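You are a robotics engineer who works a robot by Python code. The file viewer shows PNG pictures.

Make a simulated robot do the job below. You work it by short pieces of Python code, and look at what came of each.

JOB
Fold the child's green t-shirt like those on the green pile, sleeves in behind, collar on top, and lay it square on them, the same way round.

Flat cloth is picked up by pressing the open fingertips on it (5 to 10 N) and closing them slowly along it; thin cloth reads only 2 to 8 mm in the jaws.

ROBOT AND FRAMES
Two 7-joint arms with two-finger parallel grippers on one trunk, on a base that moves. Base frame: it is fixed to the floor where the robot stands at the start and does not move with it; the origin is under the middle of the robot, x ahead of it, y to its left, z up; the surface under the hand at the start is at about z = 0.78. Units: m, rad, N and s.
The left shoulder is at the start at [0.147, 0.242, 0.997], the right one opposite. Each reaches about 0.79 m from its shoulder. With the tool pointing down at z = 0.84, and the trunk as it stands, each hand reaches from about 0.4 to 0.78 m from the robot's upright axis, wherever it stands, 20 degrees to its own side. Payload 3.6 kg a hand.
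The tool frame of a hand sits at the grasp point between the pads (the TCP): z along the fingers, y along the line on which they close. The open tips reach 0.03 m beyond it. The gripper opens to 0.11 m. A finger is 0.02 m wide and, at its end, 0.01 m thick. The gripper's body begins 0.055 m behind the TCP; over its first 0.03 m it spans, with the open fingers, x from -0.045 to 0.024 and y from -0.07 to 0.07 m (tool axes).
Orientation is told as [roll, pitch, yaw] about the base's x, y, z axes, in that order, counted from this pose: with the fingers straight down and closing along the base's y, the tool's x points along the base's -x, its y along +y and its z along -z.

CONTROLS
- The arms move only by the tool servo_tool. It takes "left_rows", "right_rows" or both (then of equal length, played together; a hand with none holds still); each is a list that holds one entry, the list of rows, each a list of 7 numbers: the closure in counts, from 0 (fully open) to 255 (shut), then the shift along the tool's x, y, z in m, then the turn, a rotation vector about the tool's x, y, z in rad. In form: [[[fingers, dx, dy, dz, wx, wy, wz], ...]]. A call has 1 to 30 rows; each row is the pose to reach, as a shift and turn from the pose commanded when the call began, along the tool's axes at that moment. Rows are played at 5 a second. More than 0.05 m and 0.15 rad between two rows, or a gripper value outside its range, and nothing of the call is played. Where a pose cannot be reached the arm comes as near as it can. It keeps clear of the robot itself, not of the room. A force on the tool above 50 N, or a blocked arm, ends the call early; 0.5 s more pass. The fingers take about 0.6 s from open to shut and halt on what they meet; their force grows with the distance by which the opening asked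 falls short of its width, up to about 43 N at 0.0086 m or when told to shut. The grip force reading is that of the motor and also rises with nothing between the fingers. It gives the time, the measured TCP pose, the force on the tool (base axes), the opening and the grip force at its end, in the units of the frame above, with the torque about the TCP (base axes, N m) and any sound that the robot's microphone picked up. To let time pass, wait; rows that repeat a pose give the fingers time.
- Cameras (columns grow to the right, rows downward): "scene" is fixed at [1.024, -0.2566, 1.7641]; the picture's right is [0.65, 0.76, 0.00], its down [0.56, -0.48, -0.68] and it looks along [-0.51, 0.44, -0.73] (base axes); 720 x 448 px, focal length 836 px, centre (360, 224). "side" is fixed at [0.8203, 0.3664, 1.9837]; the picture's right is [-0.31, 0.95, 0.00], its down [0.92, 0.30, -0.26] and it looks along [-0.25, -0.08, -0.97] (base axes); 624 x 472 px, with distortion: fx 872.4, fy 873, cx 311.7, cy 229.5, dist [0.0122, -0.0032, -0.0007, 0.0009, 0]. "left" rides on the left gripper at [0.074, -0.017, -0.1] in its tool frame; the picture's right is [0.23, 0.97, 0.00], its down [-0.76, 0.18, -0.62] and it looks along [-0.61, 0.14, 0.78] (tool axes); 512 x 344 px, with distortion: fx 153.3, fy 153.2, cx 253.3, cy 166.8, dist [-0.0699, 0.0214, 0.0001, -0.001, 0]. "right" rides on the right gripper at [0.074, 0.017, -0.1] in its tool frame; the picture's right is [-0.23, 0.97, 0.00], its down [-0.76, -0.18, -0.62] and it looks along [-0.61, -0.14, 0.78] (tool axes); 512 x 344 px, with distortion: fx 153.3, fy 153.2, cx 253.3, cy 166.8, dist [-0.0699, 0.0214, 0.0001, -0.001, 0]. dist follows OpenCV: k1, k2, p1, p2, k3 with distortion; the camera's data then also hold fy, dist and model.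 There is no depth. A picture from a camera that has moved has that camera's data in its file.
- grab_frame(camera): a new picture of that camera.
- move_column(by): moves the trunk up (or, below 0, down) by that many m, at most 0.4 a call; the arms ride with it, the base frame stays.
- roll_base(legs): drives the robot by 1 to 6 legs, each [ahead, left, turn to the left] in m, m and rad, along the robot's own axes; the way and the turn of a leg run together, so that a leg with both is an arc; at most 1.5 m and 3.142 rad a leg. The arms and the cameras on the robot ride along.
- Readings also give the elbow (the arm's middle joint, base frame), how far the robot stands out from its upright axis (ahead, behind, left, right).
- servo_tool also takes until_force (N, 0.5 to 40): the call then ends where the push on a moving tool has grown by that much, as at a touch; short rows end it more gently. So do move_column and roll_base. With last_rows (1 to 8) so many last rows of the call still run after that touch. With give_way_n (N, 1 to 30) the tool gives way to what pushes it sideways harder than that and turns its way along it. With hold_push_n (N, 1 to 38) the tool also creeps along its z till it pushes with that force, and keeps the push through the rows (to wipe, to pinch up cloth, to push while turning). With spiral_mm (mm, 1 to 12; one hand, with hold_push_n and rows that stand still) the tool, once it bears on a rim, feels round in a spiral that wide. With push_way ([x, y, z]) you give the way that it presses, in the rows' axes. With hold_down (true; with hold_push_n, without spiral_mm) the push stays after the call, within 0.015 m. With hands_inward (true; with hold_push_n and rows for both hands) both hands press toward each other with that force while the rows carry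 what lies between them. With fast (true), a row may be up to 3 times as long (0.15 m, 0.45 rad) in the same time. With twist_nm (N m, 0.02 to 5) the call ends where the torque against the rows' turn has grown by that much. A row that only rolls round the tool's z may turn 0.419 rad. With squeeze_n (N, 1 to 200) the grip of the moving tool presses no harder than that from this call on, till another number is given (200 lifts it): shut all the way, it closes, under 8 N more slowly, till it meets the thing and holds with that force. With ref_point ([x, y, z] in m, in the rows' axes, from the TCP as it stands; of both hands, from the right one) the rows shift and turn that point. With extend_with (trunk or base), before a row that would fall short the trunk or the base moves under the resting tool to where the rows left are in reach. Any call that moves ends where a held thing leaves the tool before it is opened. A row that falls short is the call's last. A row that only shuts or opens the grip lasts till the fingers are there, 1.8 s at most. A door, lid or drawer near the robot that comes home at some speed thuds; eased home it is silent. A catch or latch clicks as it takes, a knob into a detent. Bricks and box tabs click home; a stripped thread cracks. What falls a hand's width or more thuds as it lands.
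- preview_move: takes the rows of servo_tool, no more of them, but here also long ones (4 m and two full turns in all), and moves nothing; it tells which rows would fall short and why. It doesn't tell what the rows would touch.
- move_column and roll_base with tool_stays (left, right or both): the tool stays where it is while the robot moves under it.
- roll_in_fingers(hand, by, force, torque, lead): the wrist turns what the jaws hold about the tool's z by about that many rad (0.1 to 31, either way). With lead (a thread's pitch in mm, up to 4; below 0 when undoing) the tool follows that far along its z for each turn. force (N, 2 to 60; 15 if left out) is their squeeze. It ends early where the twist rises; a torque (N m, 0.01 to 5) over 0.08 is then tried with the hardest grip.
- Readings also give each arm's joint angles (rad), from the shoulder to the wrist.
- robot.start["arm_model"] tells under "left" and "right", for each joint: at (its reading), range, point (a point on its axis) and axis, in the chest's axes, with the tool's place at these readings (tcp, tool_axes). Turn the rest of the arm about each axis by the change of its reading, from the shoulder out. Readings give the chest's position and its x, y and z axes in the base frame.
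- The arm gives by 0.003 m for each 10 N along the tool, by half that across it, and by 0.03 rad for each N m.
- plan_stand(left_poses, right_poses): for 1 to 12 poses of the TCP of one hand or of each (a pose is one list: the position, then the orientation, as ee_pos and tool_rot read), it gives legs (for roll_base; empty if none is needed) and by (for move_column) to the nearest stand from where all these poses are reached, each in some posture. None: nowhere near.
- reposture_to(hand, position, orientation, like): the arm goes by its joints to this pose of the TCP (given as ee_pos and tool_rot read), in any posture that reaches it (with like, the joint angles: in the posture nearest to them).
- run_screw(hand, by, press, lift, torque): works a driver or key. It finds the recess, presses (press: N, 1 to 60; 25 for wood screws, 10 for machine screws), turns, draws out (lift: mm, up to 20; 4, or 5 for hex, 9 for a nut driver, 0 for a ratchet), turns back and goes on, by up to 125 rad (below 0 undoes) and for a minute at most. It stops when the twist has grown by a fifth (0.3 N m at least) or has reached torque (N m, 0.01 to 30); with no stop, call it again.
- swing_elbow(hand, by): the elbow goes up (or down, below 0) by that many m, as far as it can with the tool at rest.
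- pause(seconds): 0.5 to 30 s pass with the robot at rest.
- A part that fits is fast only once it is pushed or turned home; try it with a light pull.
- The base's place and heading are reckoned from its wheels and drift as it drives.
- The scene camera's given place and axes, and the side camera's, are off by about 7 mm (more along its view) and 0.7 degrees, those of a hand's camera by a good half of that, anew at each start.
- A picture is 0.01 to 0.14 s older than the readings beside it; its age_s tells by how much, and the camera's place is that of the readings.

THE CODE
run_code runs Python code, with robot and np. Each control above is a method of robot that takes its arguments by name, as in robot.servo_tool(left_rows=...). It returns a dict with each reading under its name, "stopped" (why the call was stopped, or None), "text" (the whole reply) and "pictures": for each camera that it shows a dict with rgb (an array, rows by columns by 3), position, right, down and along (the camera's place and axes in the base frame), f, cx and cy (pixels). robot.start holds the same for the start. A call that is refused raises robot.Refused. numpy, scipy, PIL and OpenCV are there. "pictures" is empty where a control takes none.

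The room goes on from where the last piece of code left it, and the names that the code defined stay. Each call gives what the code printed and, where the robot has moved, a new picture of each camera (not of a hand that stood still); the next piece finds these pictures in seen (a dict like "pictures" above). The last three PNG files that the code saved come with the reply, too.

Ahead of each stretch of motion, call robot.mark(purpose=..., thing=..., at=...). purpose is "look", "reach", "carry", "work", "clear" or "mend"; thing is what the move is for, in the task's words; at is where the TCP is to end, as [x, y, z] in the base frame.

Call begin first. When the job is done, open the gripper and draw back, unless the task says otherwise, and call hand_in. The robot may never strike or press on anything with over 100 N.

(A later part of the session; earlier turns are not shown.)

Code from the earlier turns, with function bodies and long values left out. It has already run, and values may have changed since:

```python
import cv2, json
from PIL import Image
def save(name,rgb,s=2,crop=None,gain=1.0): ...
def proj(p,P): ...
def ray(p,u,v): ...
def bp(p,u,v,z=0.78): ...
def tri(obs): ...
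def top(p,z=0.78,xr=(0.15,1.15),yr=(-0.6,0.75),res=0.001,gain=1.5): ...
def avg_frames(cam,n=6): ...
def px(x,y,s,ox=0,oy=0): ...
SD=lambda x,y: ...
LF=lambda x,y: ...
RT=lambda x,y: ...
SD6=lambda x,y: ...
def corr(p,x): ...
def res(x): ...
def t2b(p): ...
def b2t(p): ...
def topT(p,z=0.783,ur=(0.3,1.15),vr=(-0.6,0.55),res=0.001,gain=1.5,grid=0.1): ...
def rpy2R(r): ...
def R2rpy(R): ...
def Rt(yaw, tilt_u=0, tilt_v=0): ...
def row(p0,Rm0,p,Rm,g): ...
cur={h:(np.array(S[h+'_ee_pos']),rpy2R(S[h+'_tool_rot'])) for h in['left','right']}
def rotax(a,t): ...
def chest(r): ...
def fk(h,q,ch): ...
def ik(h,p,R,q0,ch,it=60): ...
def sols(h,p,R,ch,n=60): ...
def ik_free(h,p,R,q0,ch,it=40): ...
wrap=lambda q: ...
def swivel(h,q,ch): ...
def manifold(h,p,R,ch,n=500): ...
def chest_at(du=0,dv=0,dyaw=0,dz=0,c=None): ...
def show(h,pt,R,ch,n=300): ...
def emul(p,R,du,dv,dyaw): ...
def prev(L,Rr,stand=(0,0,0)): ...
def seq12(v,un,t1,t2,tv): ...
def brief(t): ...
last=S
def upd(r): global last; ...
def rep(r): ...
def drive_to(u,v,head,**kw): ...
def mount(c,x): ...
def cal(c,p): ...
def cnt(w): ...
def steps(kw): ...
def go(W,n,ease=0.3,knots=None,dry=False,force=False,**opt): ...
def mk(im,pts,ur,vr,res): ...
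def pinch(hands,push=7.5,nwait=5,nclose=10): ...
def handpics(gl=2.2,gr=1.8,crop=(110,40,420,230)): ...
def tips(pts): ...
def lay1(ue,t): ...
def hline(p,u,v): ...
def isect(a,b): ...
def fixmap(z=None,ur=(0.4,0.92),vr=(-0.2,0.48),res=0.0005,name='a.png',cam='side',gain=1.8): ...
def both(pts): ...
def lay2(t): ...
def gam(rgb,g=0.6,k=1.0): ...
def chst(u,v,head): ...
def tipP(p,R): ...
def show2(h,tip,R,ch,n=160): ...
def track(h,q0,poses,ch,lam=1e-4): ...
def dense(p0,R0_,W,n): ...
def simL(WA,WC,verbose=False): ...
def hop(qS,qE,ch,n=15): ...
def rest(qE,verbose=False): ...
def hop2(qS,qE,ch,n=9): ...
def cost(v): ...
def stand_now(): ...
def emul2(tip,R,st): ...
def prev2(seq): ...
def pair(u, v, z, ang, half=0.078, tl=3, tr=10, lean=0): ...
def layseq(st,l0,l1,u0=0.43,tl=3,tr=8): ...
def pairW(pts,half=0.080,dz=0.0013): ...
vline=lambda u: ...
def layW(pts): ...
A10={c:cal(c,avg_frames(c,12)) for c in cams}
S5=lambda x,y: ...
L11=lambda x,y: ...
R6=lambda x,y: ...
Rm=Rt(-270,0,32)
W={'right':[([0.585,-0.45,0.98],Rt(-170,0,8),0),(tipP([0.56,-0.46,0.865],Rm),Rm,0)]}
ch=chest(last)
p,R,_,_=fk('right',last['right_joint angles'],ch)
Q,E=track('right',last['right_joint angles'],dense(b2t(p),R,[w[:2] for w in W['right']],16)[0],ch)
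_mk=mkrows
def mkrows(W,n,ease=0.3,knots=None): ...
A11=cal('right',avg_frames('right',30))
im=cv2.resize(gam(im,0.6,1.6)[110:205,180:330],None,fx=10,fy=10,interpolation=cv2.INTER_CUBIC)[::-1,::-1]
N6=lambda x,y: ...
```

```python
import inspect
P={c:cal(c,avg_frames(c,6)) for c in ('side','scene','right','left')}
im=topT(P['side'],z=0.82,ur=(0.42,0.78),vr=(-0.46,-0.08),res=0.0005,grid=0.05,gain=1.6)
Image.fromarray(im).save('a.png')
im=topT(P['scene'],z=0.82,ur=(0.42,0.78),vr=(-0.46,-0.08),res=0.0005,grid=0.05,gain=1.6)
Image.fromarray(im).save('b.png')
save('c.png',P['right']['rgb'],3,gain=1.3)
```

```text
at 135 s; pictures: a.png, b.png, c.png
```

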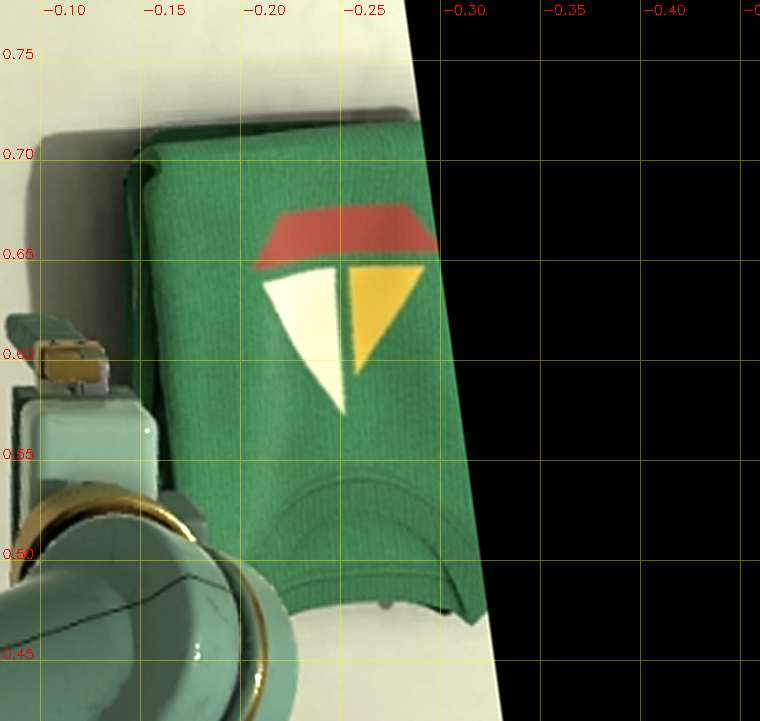

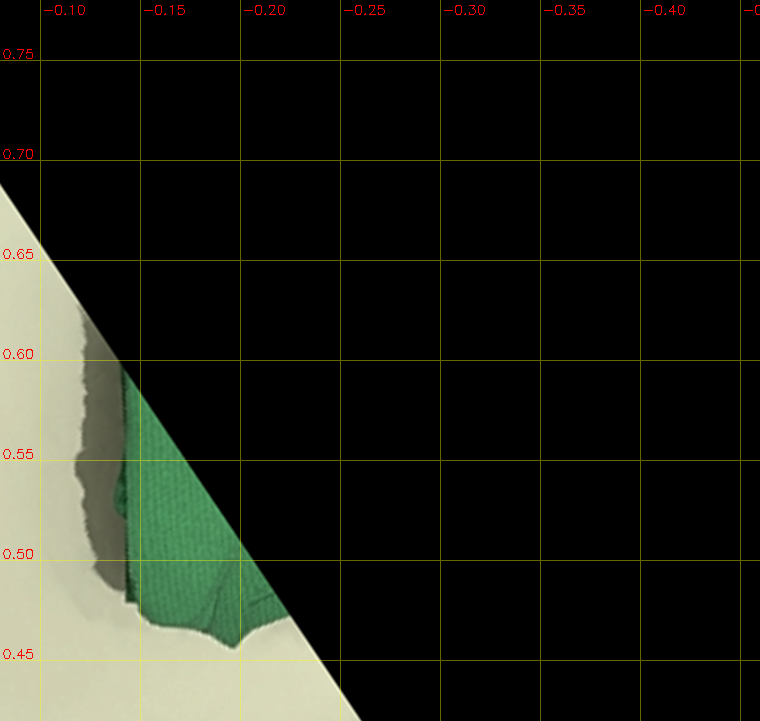

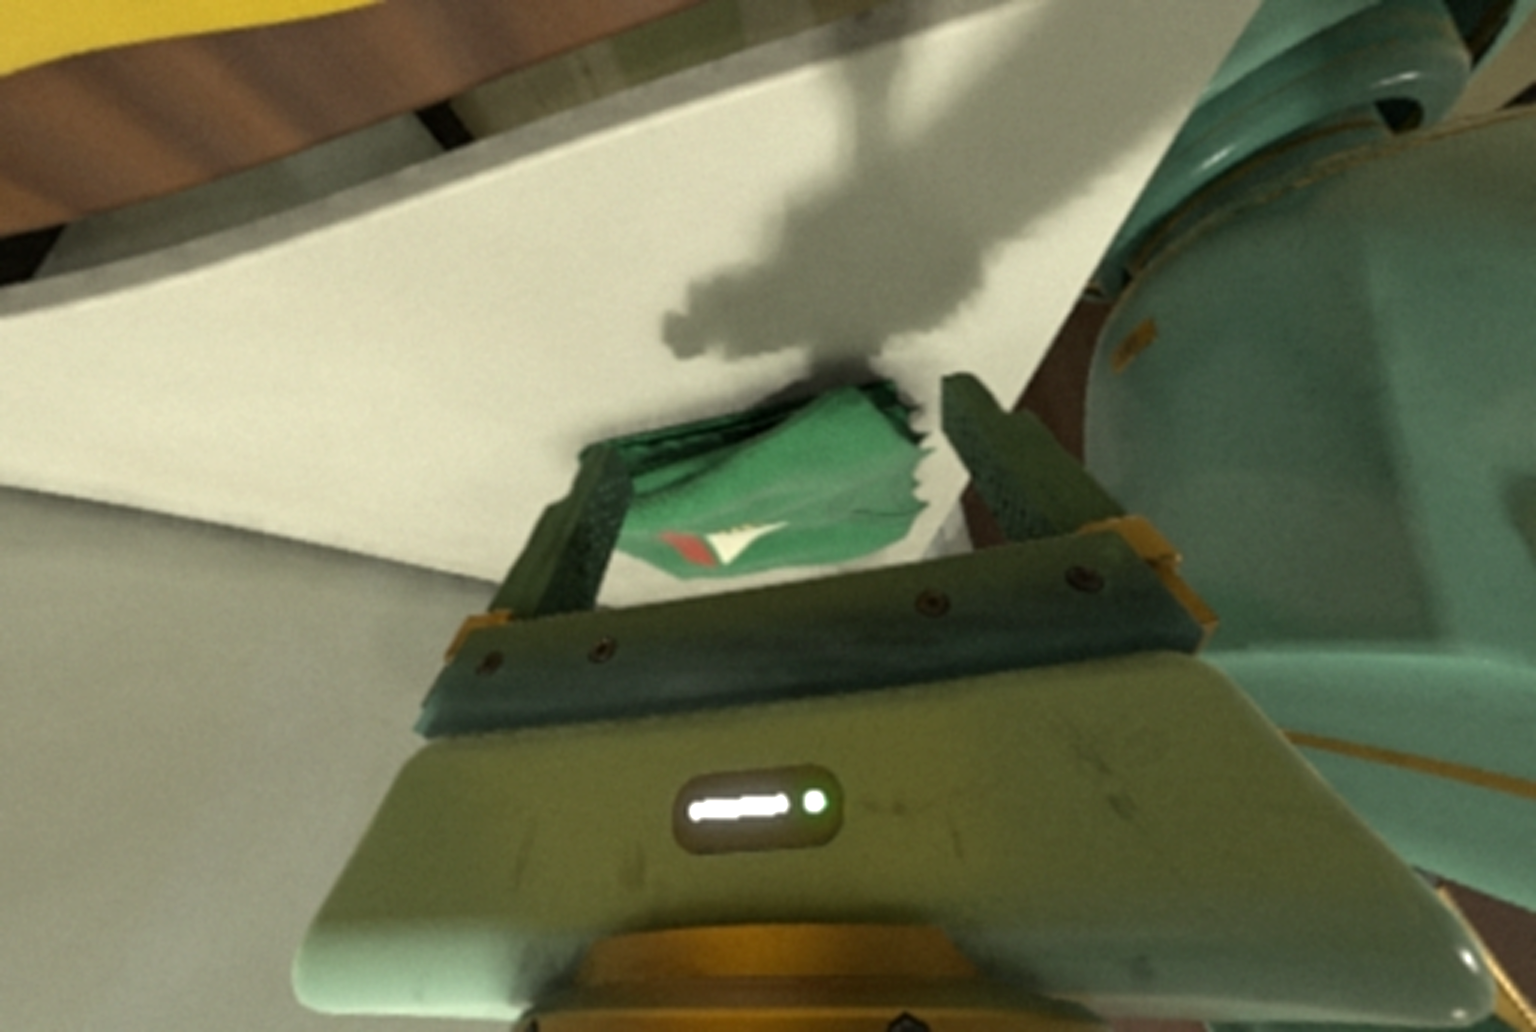

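```python
r=P['right']['rgb'][::-1,::-1]
H,Wd=r.shape[:2]
save('a.png',gam(r,0.7,1.2) if True else r,9,crop=(Wd-325,H-205,Wd-185,H-110))
im=topT(P['left'],z=0.83,ur=(0.42,0.78),vr=(-0.46,-0.08),res=0.0005,grid=0.05,gain=1.5)
Image.fromarray(im).save('b.png')
save('c.png',P['left']['rgb'],3,gain=1.3)
```

```text
at 135 s; pictures: a.png, b.png, c.png
```

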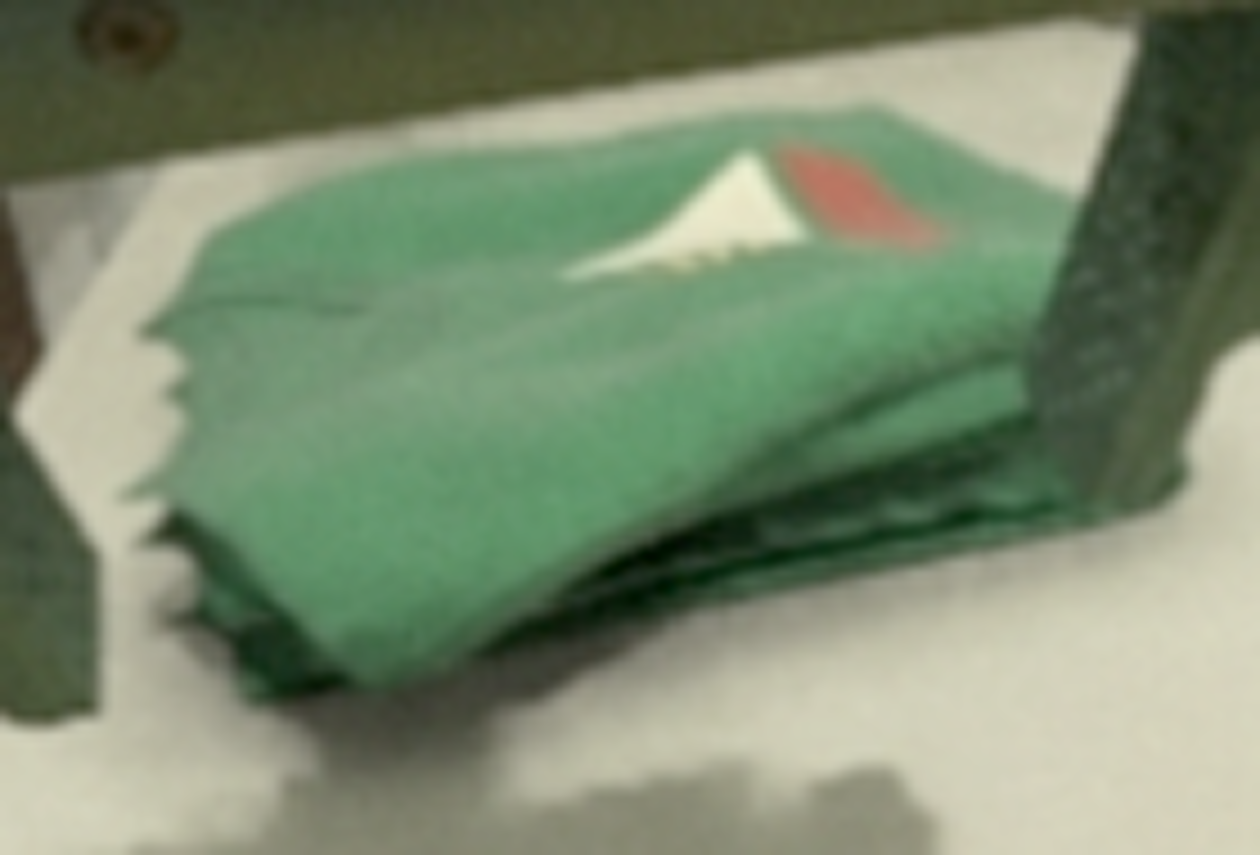

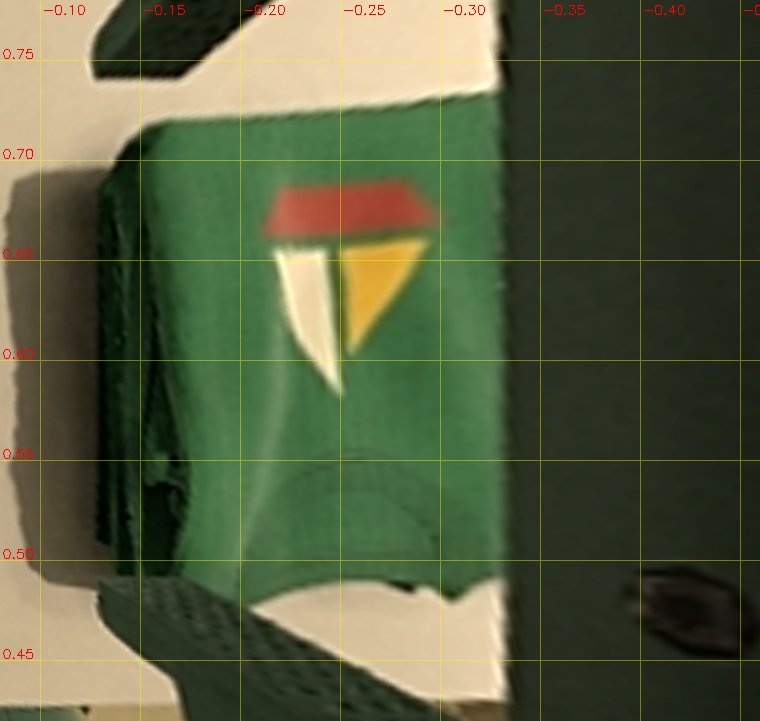

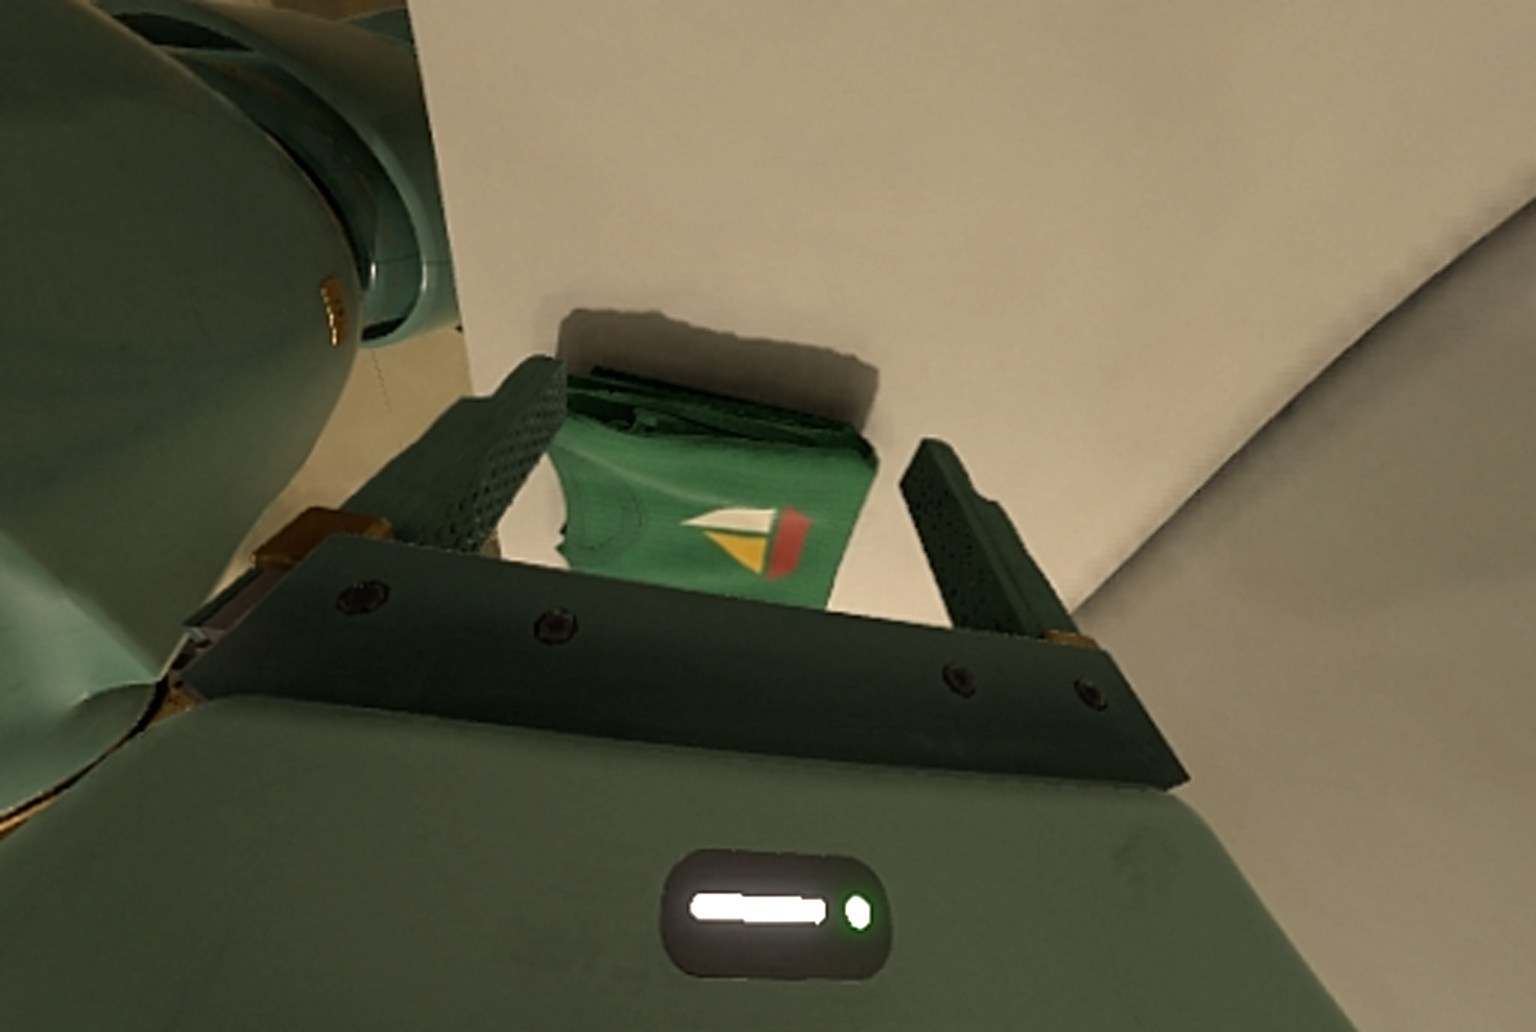

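```python
import time as _t
def sim2d(X,path,T,c=0.024,mu=0.7,muf=1.0,ds=0.008,th=0.004,dt=2e-4,tilt=45,snap=8,top=0.828,edge=-0.348):
    X=X.copy(); N=len(X); V=np.zeros_like(X); m=ds; g=9.8; B=g*c**3; ks=12*g/ds; kc=2500.
    I,J=np.meshgrid(np.arange(N),np.arange(N-1),indexing='ij'); okp=(J<I-2)|(J>I+1)
    S=np.zeros((N,N-1)); Sg=np.zeros(N); Sf=np.zeros(N); out=[]; n=int(T/dt)
    ax=np.array([-np.sin(np.radians(tilt)),np.cos(np.radians(tilt))]); rf=0.008
    for k in range(n):
        t=k*dt; F=np.zeros_like(X); F[:,1]-=m*g; F-=m*12*V
        E=X[1:]-X[:-1]; L=np.hypot(E[:,0],E[:,1]); Tn=E/L[:,None]
        f=(ks*(L-ds)+3*((V[1:]-V[:-1])*Tn).sum(1))[:,None]*Tn; F[:-1]+=f; F[1:]-=f
        a=np.arctan2(Tn[:-1,0]*Tn[1:,1]-Tn[:-1,1]*Tn[1:,0],(Tn[:-1]*Tn[1:]).sum(1)); M=B*a/ds
        Nn=np.stack([-Tn[:,1],Tn[:,0]],1)/L[:,None]
        f1=M[:,None]*Nn[:-1]; f2=M[:,None]*Nn[1:]; F[:-2]-=f1; F[1:-1]+=f1+f2; F[2:]-=f2
        if k%25==0:
            mid=(X[1:]+X[:-1])/2; D=np.hypot(X[:,None,0]-mid[None,:,0],X[:,None,1]-mid[None,:,1]); pi,pj=np.nonzero(okp&(D<0.012))
        if len(pi):
            d=X[pi]-X[pj]; s=(d*Tn[pj]).sum(1)/L[pj]; s=np.clip(s,0,1); r=d-s[:,None]*E[pj]; dist=np.hypot(r[:,0],r[:,1])+1e-9
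            nn=r/dist[:,None]; tt=np.stack([-nn[:,1],nn[:,0]],1); vr=V[pi]-(1-s)[:,None]*V[pj]-s[:,None]*V[pj+1]
            fn=np.where(dist<th,np.maximum(kc*(th-dist)-1.0*(vr*nn).sum(1),0),0)
            sp=np.clip(S[pi,pj]+kc*0.5*dt*(vr*tt).sum(1),-mu*fn,mu*fn); S[pi,pj]=sp
            f=fn[:,None]*nn-sp[:,None]*tt
            np.add.at(F,pi,f); np.add.at(F,pj,-(1-s)[:,None]*f); np.add.at(F,pj+1,-s[:,None]*f)
        rb=0.006; q=np.stack([np.minimum(X[:,0]-(edge+rb),0),np.maximum(X[:,1]-(top-rb),0)],1); dq=np.hypot(q[:,0],q[:,1])+1e-9
        d=dq-rb; nn=q/dq[:,None]; tb=(X[:,1]-0.785)<d; d=np.where(tb,X[:,1]-0.785,d); nn[tb]=[0,1]
        tt=np.stack([-nn[:,1],nn[:,0]],1); fn=np.where(d<th/2,np.maximum(kc*2*(th/2-d)-2*(V*nn).sum(1),0),0)
        Sg=np.clip(Sg+kc*dt*(V*tt).sum(1),-mu*fn,mu*fn); F+=fn[:,None]*nn-Sg[:,None]*tt
        if path is not None:
            p=np.array([np.interp(t,path[:,0],path[:,i]) for i in(1,2)]); p2=np.array([np.interp(t+1e-3,path[:,0],path[:,i]) for i in(1,2)]); vf=(p2-p)/1e-3
            c0=p+rf*ax; s=np.clip((X-c0)@ax,0,0.08); r=X-c0-s[:,None]*ax; dq=np.hypot(r[:,0],r[:,1]); nn=r/dq[:,None]; d=dq-rf; tt=np.stack([-nn[:,1],nn[:,0]],1)
            fn=np.where(d<th/2,np.maximum(kc*2*(th/2-d)-2*((V-vf)*nn).sum(1),0),0); Sf=np.clip(Sf+kc*dt*((V-vf)*tt).sum(1),-muf*fn,muf*fn); F+=fn[:,None]*nn-Sf[:,None]*tt
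        else: c0=None
        V+=dt*F/m; V[0]=0; X+=dt*V
        if (k+1)%(n//snap)==0: out.append((X.copy(),c0,ax))
    return out
def draw2d(out,top=0.828,edge=-0.348,sc=1500):
    ims=[]
    for X,c0,ax in out:
        im=np.full((int(0.115*sc),int(0.2*sc),3),255,np.uint8); f=lambda p:(int((-0.23-p[0])*sc),int((0.895-p[1])*sc))
        cv2.rectangle(im,f((-0.2,top)),f((edge,0.785)),(190,220,190),-1); cv2.line(im,f((-0.2,0.785)),f((-0.5,0.785)),(0,0,0),1)
        if c0 is not None: cv2.line(im,f(c0),f(c0+0.08*ax),(150,150,150),int(0.016*sc))
        cv2.polylines(im,[np.array([f(p) for p in X])],False,(0,120,0),3); cv2.putText(im,'%.3f %.3f'%(X[:,0].min(),X[:,1].max()),(3,14),0,0.45,(200,0,0),1); im[:,-1]=0; im[-1]=0; ims.append(im)
    return ims
ds=0.008; R=0.008
pts=[(v,0.846) for v in np.arange(-0.17,-0.383,-0.001)]+[(-0.383-R*np.sin(a),0.838+R*np.cos(a)) for a in np.linspace(0,np.pi,20)]+[(v,0.830) for v in np.arange(-0.384,-0.235,0.001)]
pts=np.array(pts); s=np.r_[0,np.cumsum(np.hypot(*np.diff(pts,axis=0).T))]; ss=np.arange(0,s[-1],ds); X0=np.stack([np.interp(ss,s,pts[:,i]) for i in(0,1)],1); X0[0,1]=0.838
t0=_t.time(); o=sim2d(X0,None,0.8,snap=4); print(_t.time()-t0); X1=o[-1][0]
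Image.fromarray(np.hstack(draw2d(o))).save('a.png')
```

```text
0.5463521480560303
at 135 s; pictures: a.png
```

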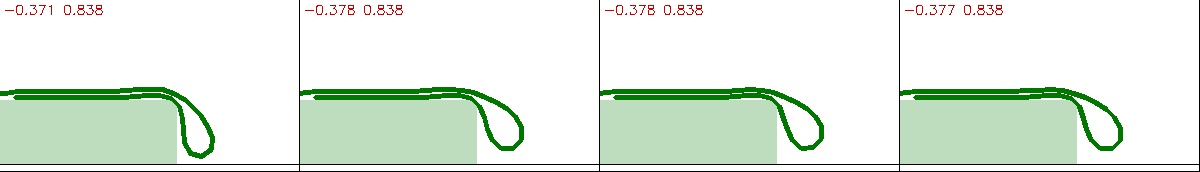

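```python
C=0.032
X1=sim2d(X0,None,1.0,c=C,snap=1)[-1][0]
def mk(pts,sp=0.06):
    pts=np.array(pts); t=np.r_[0,np.cumsum(np.maximum(np.hypot(*np.diff(pts,axis=0).T)/sp,0.3))]; return np.c_[t,pts]
cases={
 'A':([(-0.41,0.803),(-0.385,0.806),(-0.355,0.830),(-0.355,0.830),(-0.42,0.835)],50),
 'B':([(-0.41,0.803),(-0.385,0.806),(-0.355,0.832),(-0.33,0.836),(-0.33,0.836),(-0.42,0.838)],50),
 'C':([(-0.41,0.803),(-0.385,0.806),(-0.355,0.835),(-0.31,0.838),(-0.31,0.838),(-0.42,0.84)],60),
 'D':([(-0.41,0.795),(-0.365,0.797),(-0.356,0.834),(-0.32,0.836),(-0.32,0.836),(-0.42,0.838)],60),
 'E':([(-0.41,0.815),(-0.385,0.818),(-0.355,0.836),(-0.32,0.838),(-0.32,0.838),(-0.42,0.84)],50),
}
rows=[]
for k,(pts,tl) in cases.items():
    p=mk(pts); o=sim2d(X1,p,p[-1,0]+0.6,c=C,tilt=tl,snap=8); rows.append(np.hstack(draw2d(o,sc=1000)))
Image.fromarray(np.vstack(rows)).save('a.png'); print(X1[:,0].min(),X1[:,1].min(),X1[:,1].max())
```

```text
-0.38420021124425946 0.8053042759688048 0.838
at 135 s; pictures: a.png
```

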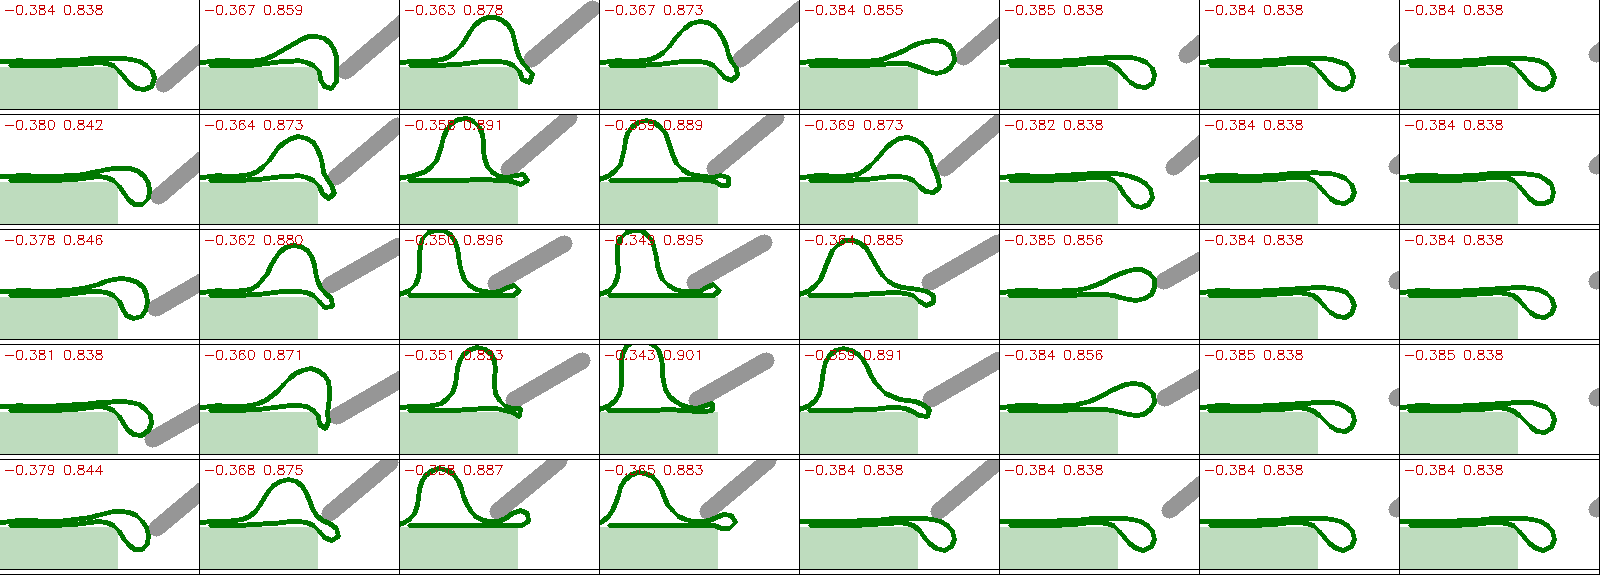

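```python
def two(pin,pout,tl,mu=0.7,c=C,X=None,muf2=0.1):
    X=X1 if X is None else X
    p=mk(pin); o=sim2d(X,p,p[-1,0]+0.1,c=c,tilt=tl,snap=5,mu=mu)
    p=mk([pin[-1]]+pout); o+=sim2d(o[-1][0],p,p[-1,0]+0.6,c=c,tilt=tl,snap=3,muf=muf2,mu=mu)
    return np.hstack(draw2d(o,sc=1000))
rows=[two([(-0.41,0.788),(-0.355,0.788),(-0.354,0.838),(-0.31,0.838)],[(-0.42,0.84)],70),
      two([(-0.41,0.788),(-0.355,0.788),(-0.354,0.838),(-0.28,0.838)],[(-0.42,0.84)],70),
      two([(-0.41,0.788),(-0.355,0.788),(-0.354,0.86),(-0.30,0.86),(-0.29,0.838)],[(-0.42,0.84)],70),
      two([(-0.41,0.788),(-0.355,0.788),(-0.354,0.835),(-0.31,0.835)],[(-0.42,0.84)],55),
      two([(-0.41,0.788),(-0.355,0.788),(-0.354,0.838),(-0.31,0.838)],[(-0.42,0.84)],80),
      two([(-0.41,0.788),(-0.355,0.788),(-0.354,0.838),(-0.31,0.838)],[(-0.42,0.84)],70,mu=0.35)]
Image.fromarray(np.vstack(rows)).save('a.png')
```

```text
at 135 s; pictures: a.png
```

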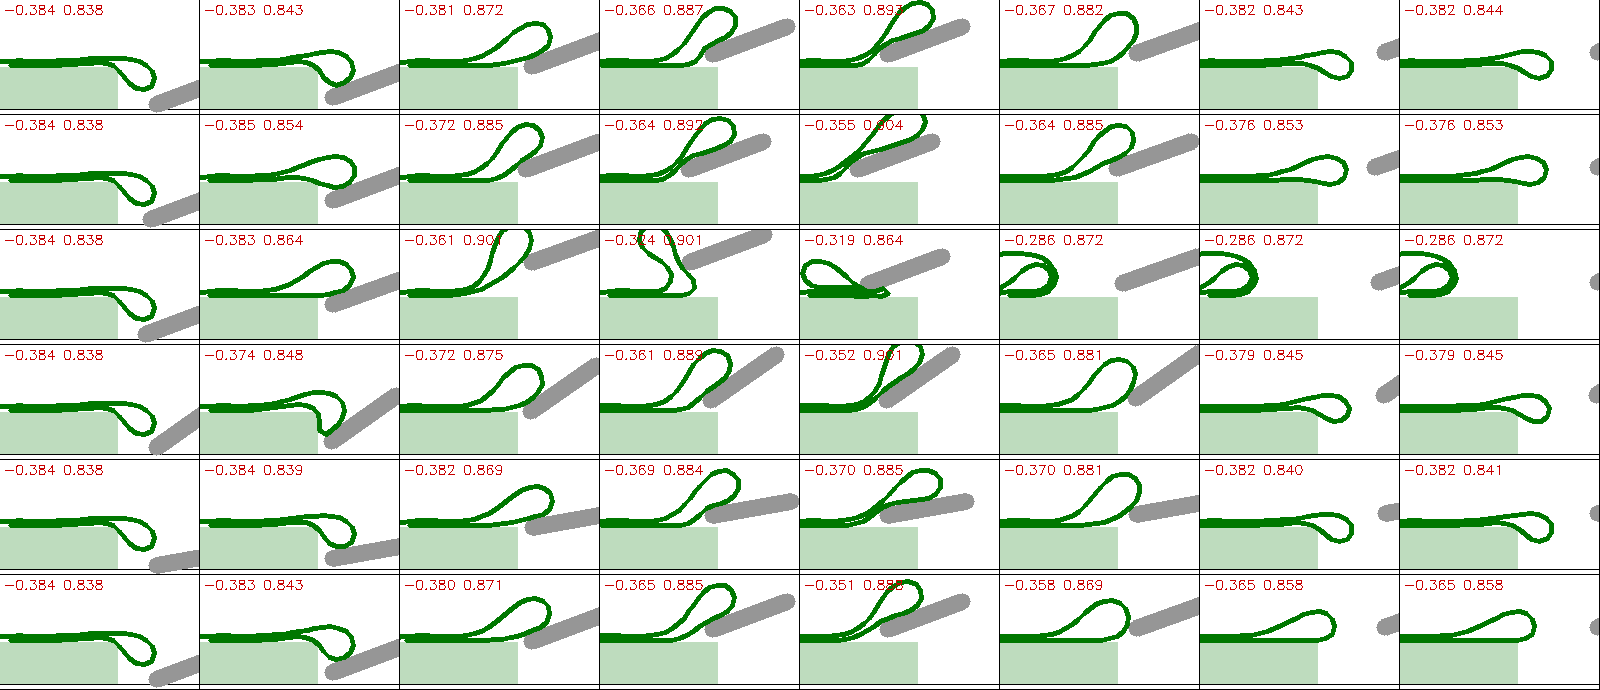

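```python
src=inspect.getsource(sim2d)
a=src.index("        if path is not None:"); b=src.index("        V+=dt*F/m")
new='''        caps=[]
        if path is not None:
            q1=np.array([np.interp(t,path[:,0],path[:,i]) for i in(1,2,3,4,5)]); q2=np.array([np.interp(t+1e-3,path[:,0],path[:,i]) for i in(1,2,3,4,5)])
            for fi in range(2):
                def cc(q):
                    a_=np.radians(q[2]); ax=np.array([-np.sin(a_),np.cos(a_)]); up=np.array([np.cos(a_),np.sin(a_)]); return q[:2]+rf*ax+fi*(q[3]+2*rf)*up,ax
                c0,ax=cc(q1); c1,ax1=cc(q2); caps.append((c0,ax))
                s=np.clip((X-c0)@ax,0,0.06); r=X-c0-s[:,None]*ax; dq=np.hypot(r[:,0],r[:,1]); nn=r/dq[:,None]; d=dq-rf; tt=np.stack([-nn[:,1],nn[:,0]],1); vf=(c1-c0+s[:,None]*(ax1-ax))/1e-3
                fn=np.where(d<th/2,np.maximum(kc*2*(th/2-d)-2*((V-vf)*nn).sum(1),0),0); Sf[fi]=np.clip(Sf[fi]+kc*dt*((V-vf)*tt).sum(1),-q1[4]*fn,q1[4]*fn); F+=fn[:,None]*nn-Sf[fi][:,None]*tt
'''
s2=(src[:a]+new+src[b:]).replace('def sim2d','def sim2g').replace('Sf=np.zeros(N)','Sf=np.zeros((2,N))').replace('rf=0.008','rf=0.005').replace('out.append((X.copy(),c0,ax))','out.append((X.copy(),caps))')
exec(s2)
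def draw2g(out,top=0.828,edge=-0.348,sc=1000):
    ims=[]
    for X,caps in out:
        im=np.full((int(0.125*sc),int(0.2*sc),3),255,np.uint8); f=lambda p:(int((-0.21-p[0])*sc),int((0.905-p[1])*sc))
        cv2.rectangle(im,f((-0.2,top)),f((edge,0.785)),(190,220,190),-1); cv2.line(im,f((-0.2,0.785)),f((-0.5,0.785)),(0,0,0),1)
        for c0,ax in caps: cv2.line(im,f(c0),f(c0+0.06*ax),(150,150,150),int(0.01*sc))
        cv2.polylines(im,[np.array([f(p) for p in X])],False,(0,120,0),2); cv2.putText(im,'%.3f %.3f %.3f'%(X[:,0].min(),X[:,1].max(),X[-1,0]),(3,14),0,0.45,(200,0,0),1); im[:,-1]=0; im[-1]=0; ims.append(im)
    return np.hstack(ims)
def rung(keys,mu=0.7,c=C,X=None,dts=0.6):
    p=np.c_[np.arange(len(keys))*dts,np.array(keys)]
    return sim2g(X1 if X is None else X,p,len(keys)*dts,c=c,mu=mu,snap=len(keys))
def keysA(vin,zin,tl=55,tl2=55):
    return [(-0.39,0.79,tl,0.07,1),(-0.357,0.79,tl,0.07,1),(-0.356,0.82,tl,0.035,1),(-0.362,0.828,tl,0.005,1),(-0.355,zin,tl2,0.005,1),(vin,zin,tl2,0.005,1),(vin,zin,tl2,0.04,1),(-0.42,zin,tl2,0.04,1)]
rows=[draw2g(rung(keysA(*a),mu=m_)) for a,m_ in [((-0.32,0.836),0.7),((-0.30,0.836),0.7),((-0.30,0.836),0.35),((-0.30,0.836,55,70),0.7),((-0.30,0.836,55,40),0.7),((-0.28,0.836),0.7)]]
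Image.fromarray(np.vstack(rows)).save('a.png')
```

```text
at 135 s; pictures: a.png
```

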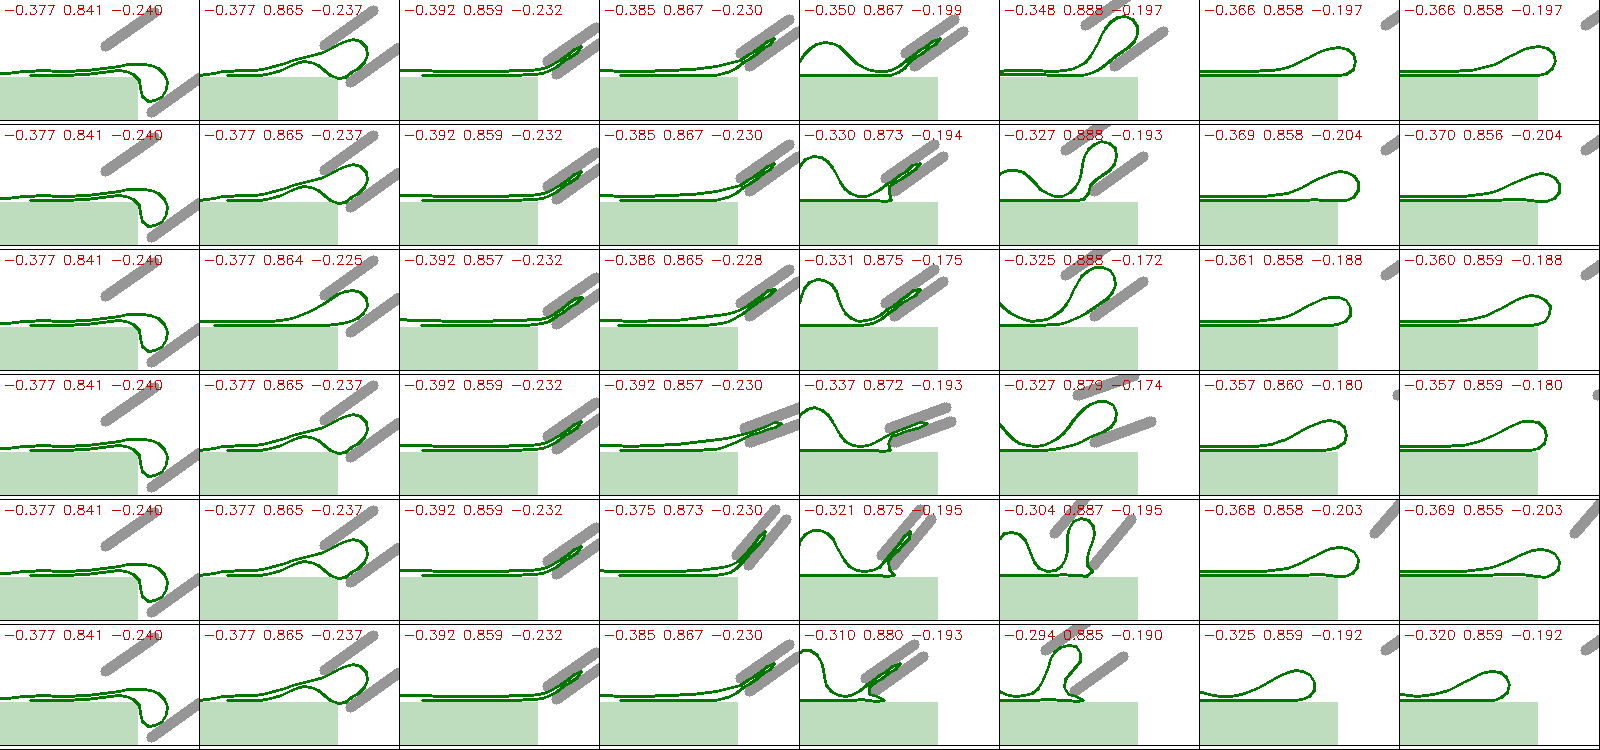

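```python
rows=[draw2g(rung(keysA(*a),mu=m_,c=c_,X=sim2d(X0,None,1.0,c=c_,snap=1)[-1][0])) for a,m_,c_ in [((-0.315,0.846,55,65),0.7,0.032),((-0.315,0.852,55,65),0.7,0.032),((-0.315,0.846,55,65),1.0,0.032),((-0.315,0.846,55,65),0.7,0.024),((-0.315,0.838,55,65),0.7,0.024),((-0.315,0.846,55,65),0.4,0.024)]]
Image.fromarray(np.vstack(rows)).save('a.png')
p=P['right']
def rp(x,y):
    a,b=px(x,y,9,512-325,344-205); return 511-a,343-b
for n,(x,y),zs in [('corner',(370,687),(0.80,0.81,0.82)),('corner2',(440,670),(0.80,0.81,0.82)),('apex mid',(620,560),(0.81,0.82,0.83)),('apex 2',(800,440),(0.825,0.835)),('hem edge',(1000,410),(0.815,0.825)),('hem edge2',(800,460),(0.815,0.825)),('pile bottom',(700,605),(0.785,)),('pile bottom near',(260,700),(0.785,)),('pile bottom far',(1100,520),(0.785,))]:
    print(n,[np.round(b2t(bp(p,*rp(x,y),z)),3) for z in zs])
print(np.round(b2t(p['position']),3))
```

```text
corner [array([ 0.518, -0.372,  0.8  ]), array([ 0.519, -0.388,  0.81 ]), array([ 0.521, -0.404,  0.82 ])]
corner2 [array([ 0.531, -0.371,  0.8  ]), array([ 0.532, -0.387,  0.81 ]), array([ 0.532, -0.403,  0.82 ])]
apex mid [array([ 0.568, -0.362,  0.81 ]), array([ 0.566, -0.38 ,  0.82 ]), array([ 0.564, -0.398,  0.83 ])]
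apex 2 [array([ 0.608, -0.356,  0.825]), array([ 0.602, -0.377,  0.835])]
hem edge [array([ 0.657, -0.341,  0.815]), array([ 0.648, -0.361,  0.825])]
hem edge2 [array([ 0.611, -0.345,  0.815]), array([ 0.605, -0.365,  0.825])]
pile bottom [array([ 0.586, -0.343,  0.785])]
pile bottom near [array([ 0.492, -0.344,  0.785])]
pile bottom far [array([ 0.679, -0.345,  0.785])]
[ 0.542 -0.597  0.941]
at 135 s; pictures: a.png
```

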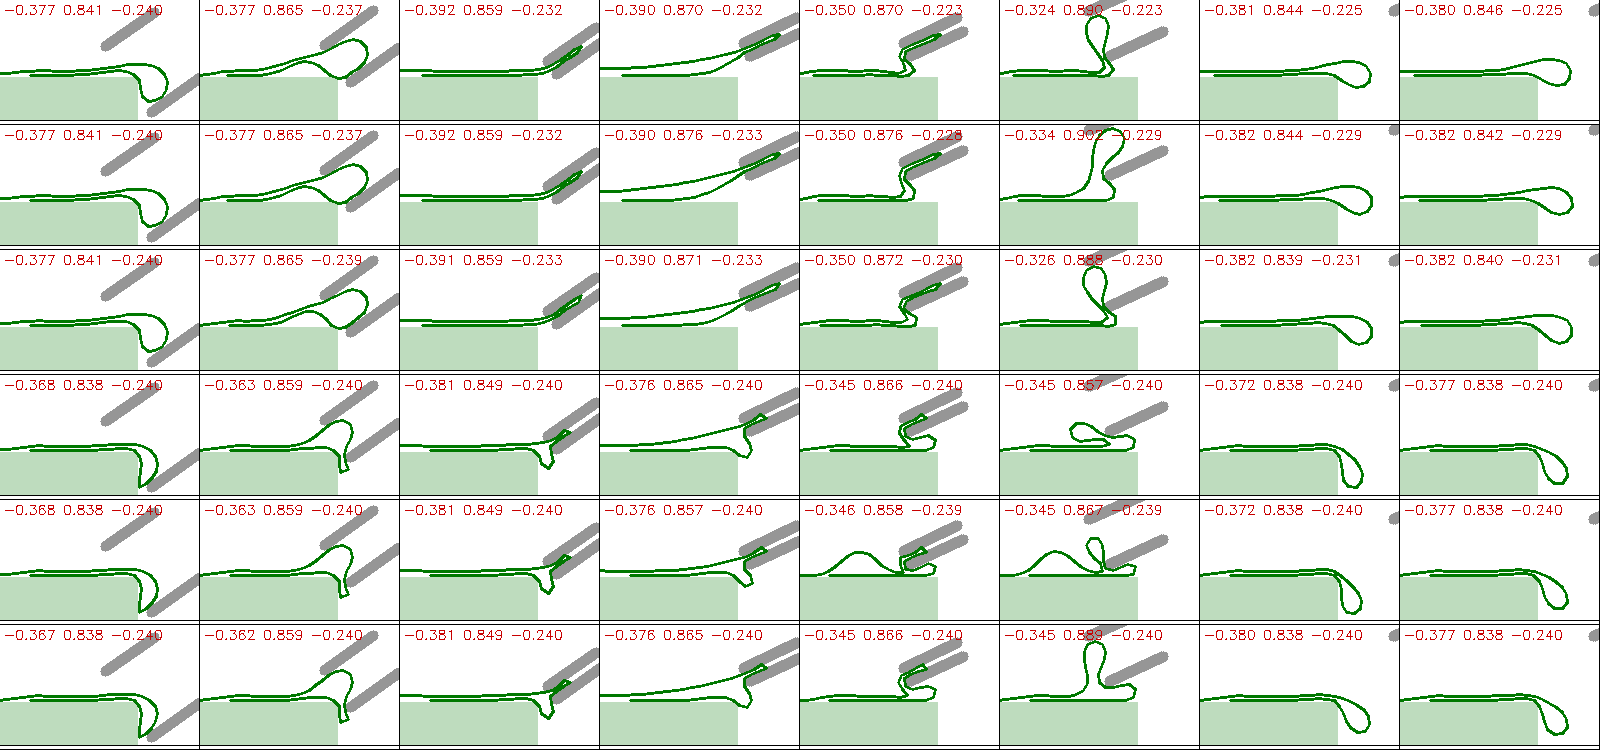

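```python
print(last["right joints allow a turn about the tool's z of"], last['right_joint angles'], last['chest axes'])
ch=(np.array(last['chest position']),np.array(last['chest axes']).T)
print(fk('right',last['right_joint angles'],ch)[0],cur['right'][0])
def lowP(p,yaw,tl,w):
    R=Rt(yaw,0,tl); a=np.radians(tl); up=np.array([0,np.cos(a),np.sin(a)])
    return (tipP(np.array(p)+w/2*up,R),R,cnt(w))
for yaw in(-180,-360):
    W=[lowP((0.555,-0.42,0.803),yaw,55,0.07),lowP((0.555,-0.358,0.795),yaw,55,0.07),lowP((0.55,-0.31,0.835),yaw,65,0.005)]
    ps,L=dense(b2t(cur['right'][0]),cur['right'][1],W,30); Q,E=track('right',last['right_joint angles'],ps,ch)
    print(yaw,E.max().round(4)); print(Q[[10,20,24,29]].round(2)); 
    print([b2t(x).round(3) for x in fk('right',Q[24],ch)[2][3:]])
    go({'right':W},24,dry=True)
```

```text
[1.222, -4.538] [1.923, 1.157, -1.386, 1.89, -1.58, 1.688, 1.679] [[0.9239, 0.1462, -0.3535], [-0.1562, 0.9877, 0.0001], [0.3492, 0.0552, 0.9354]]
[ 0.66649529 -0.3060276   0.89172663] [ 0.6671 -0.3054  0.891 ]
-180 0.0001
[[ 1.78  1.24 -1.33  1.94 -1.41  1.44  0.99]
 [ 1.63  1.21 -1.29  1.92 -1.24  1.31  0.27]
 [ 1.58  1.16 -1.28  1.91 -1.21  1.29  0.04]
 [ 1.48  1.02 -1.24  2.   -1.13  1.02  0.19]]
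[array([ 0.303, -0.717,  0.955]), array([ 0.395, -0.687,  0.953]), array([ 0.555, -0.574,  0.956]), array([ 0.555, -0.529,  0.925])]
[('right_rows', 0.031, 0.108)] every row is in reach
-360 0.0002
[[ 1.83  1.15 -1.38  1.81 -1.4   1.64  2.26]
 [ 1.71  1.17 -1.38  1.86 -1.22  1.4   2.89]
 [ 2.29  1.11 -2.16  1.91 -0.77  1.04  2.96]
 [ 2.24  0.96 -2.19  2.   -0.38  0.75  2.85]]
[array([ 0.314, -0.712,  1.04 ]), array([ 0.403, -0.684,  1.014]), array([ 0.555, -0.574,  0.956]), array([ 0.555, -0.529,  0.925])]
[('right_rows', 0.031, 0.108)] every row is in reach
at 135 s; pictures: scene, side
```

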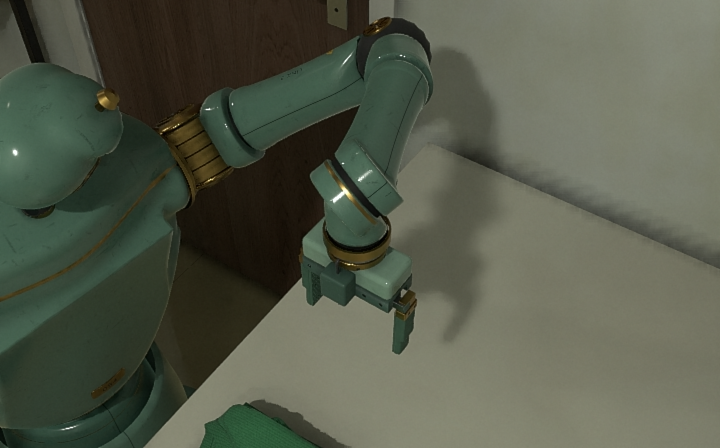

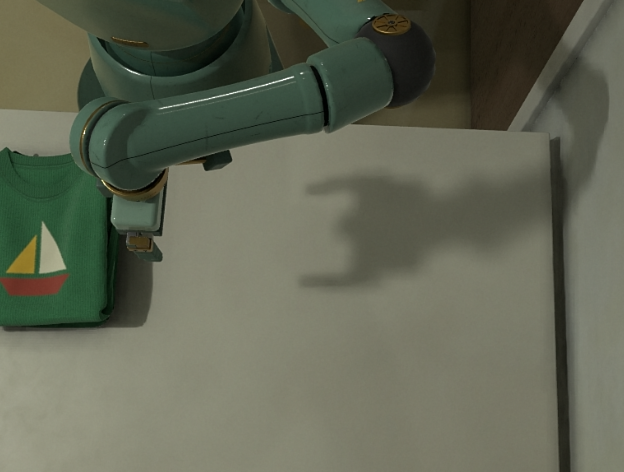

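```python
Pold=P
W=[lowP((0.555,-0.42,0.802),-180,55,0.07)]
robot.mark(purpose="mend",thing="drooping shoulder of the green t-shirt",at=list(map(float,t2b(lowP((0.555,-0.358,0.795),-180,55,0.07)[0]))))
r=go({'right':W},15)
P={c:cal(c,avg_frames(c,6)) for c in ('right',)}
save('a.png',gam(P['right']['rgb'],0.7,1.2),6,crop=(150,50,370,220))
```

```text
[('right_rows', 0.006, 0.141)] every row is in reach
t 138.9 stopped None
left uvz [ 0.6002 -0.0604  1.0202] z [-0.  0. -1.] x [-0.  1.  0.] F [ 0.2 -0.1  0.2] w 0.1084 g 0.1 q [2.609, 0.661, -1.766, 1.77, -1.723, 2.098, 2.066] elb [0.477 0.197 1.159]
right uvz [ 0.5551 -0.424   0.8481] z [-0.    0.82 -0.57] x [ 1.  0. -0.] F [-0.2  0.1  0.2] w 0.0692 g 0.1 q [1.583, 1.166, -1.274, 1.902, -1.208, 1.304, 0.021] elb [ 0.3   -0.718  0.955]
at 139 s; pictures: scene, right, side, a.png
```

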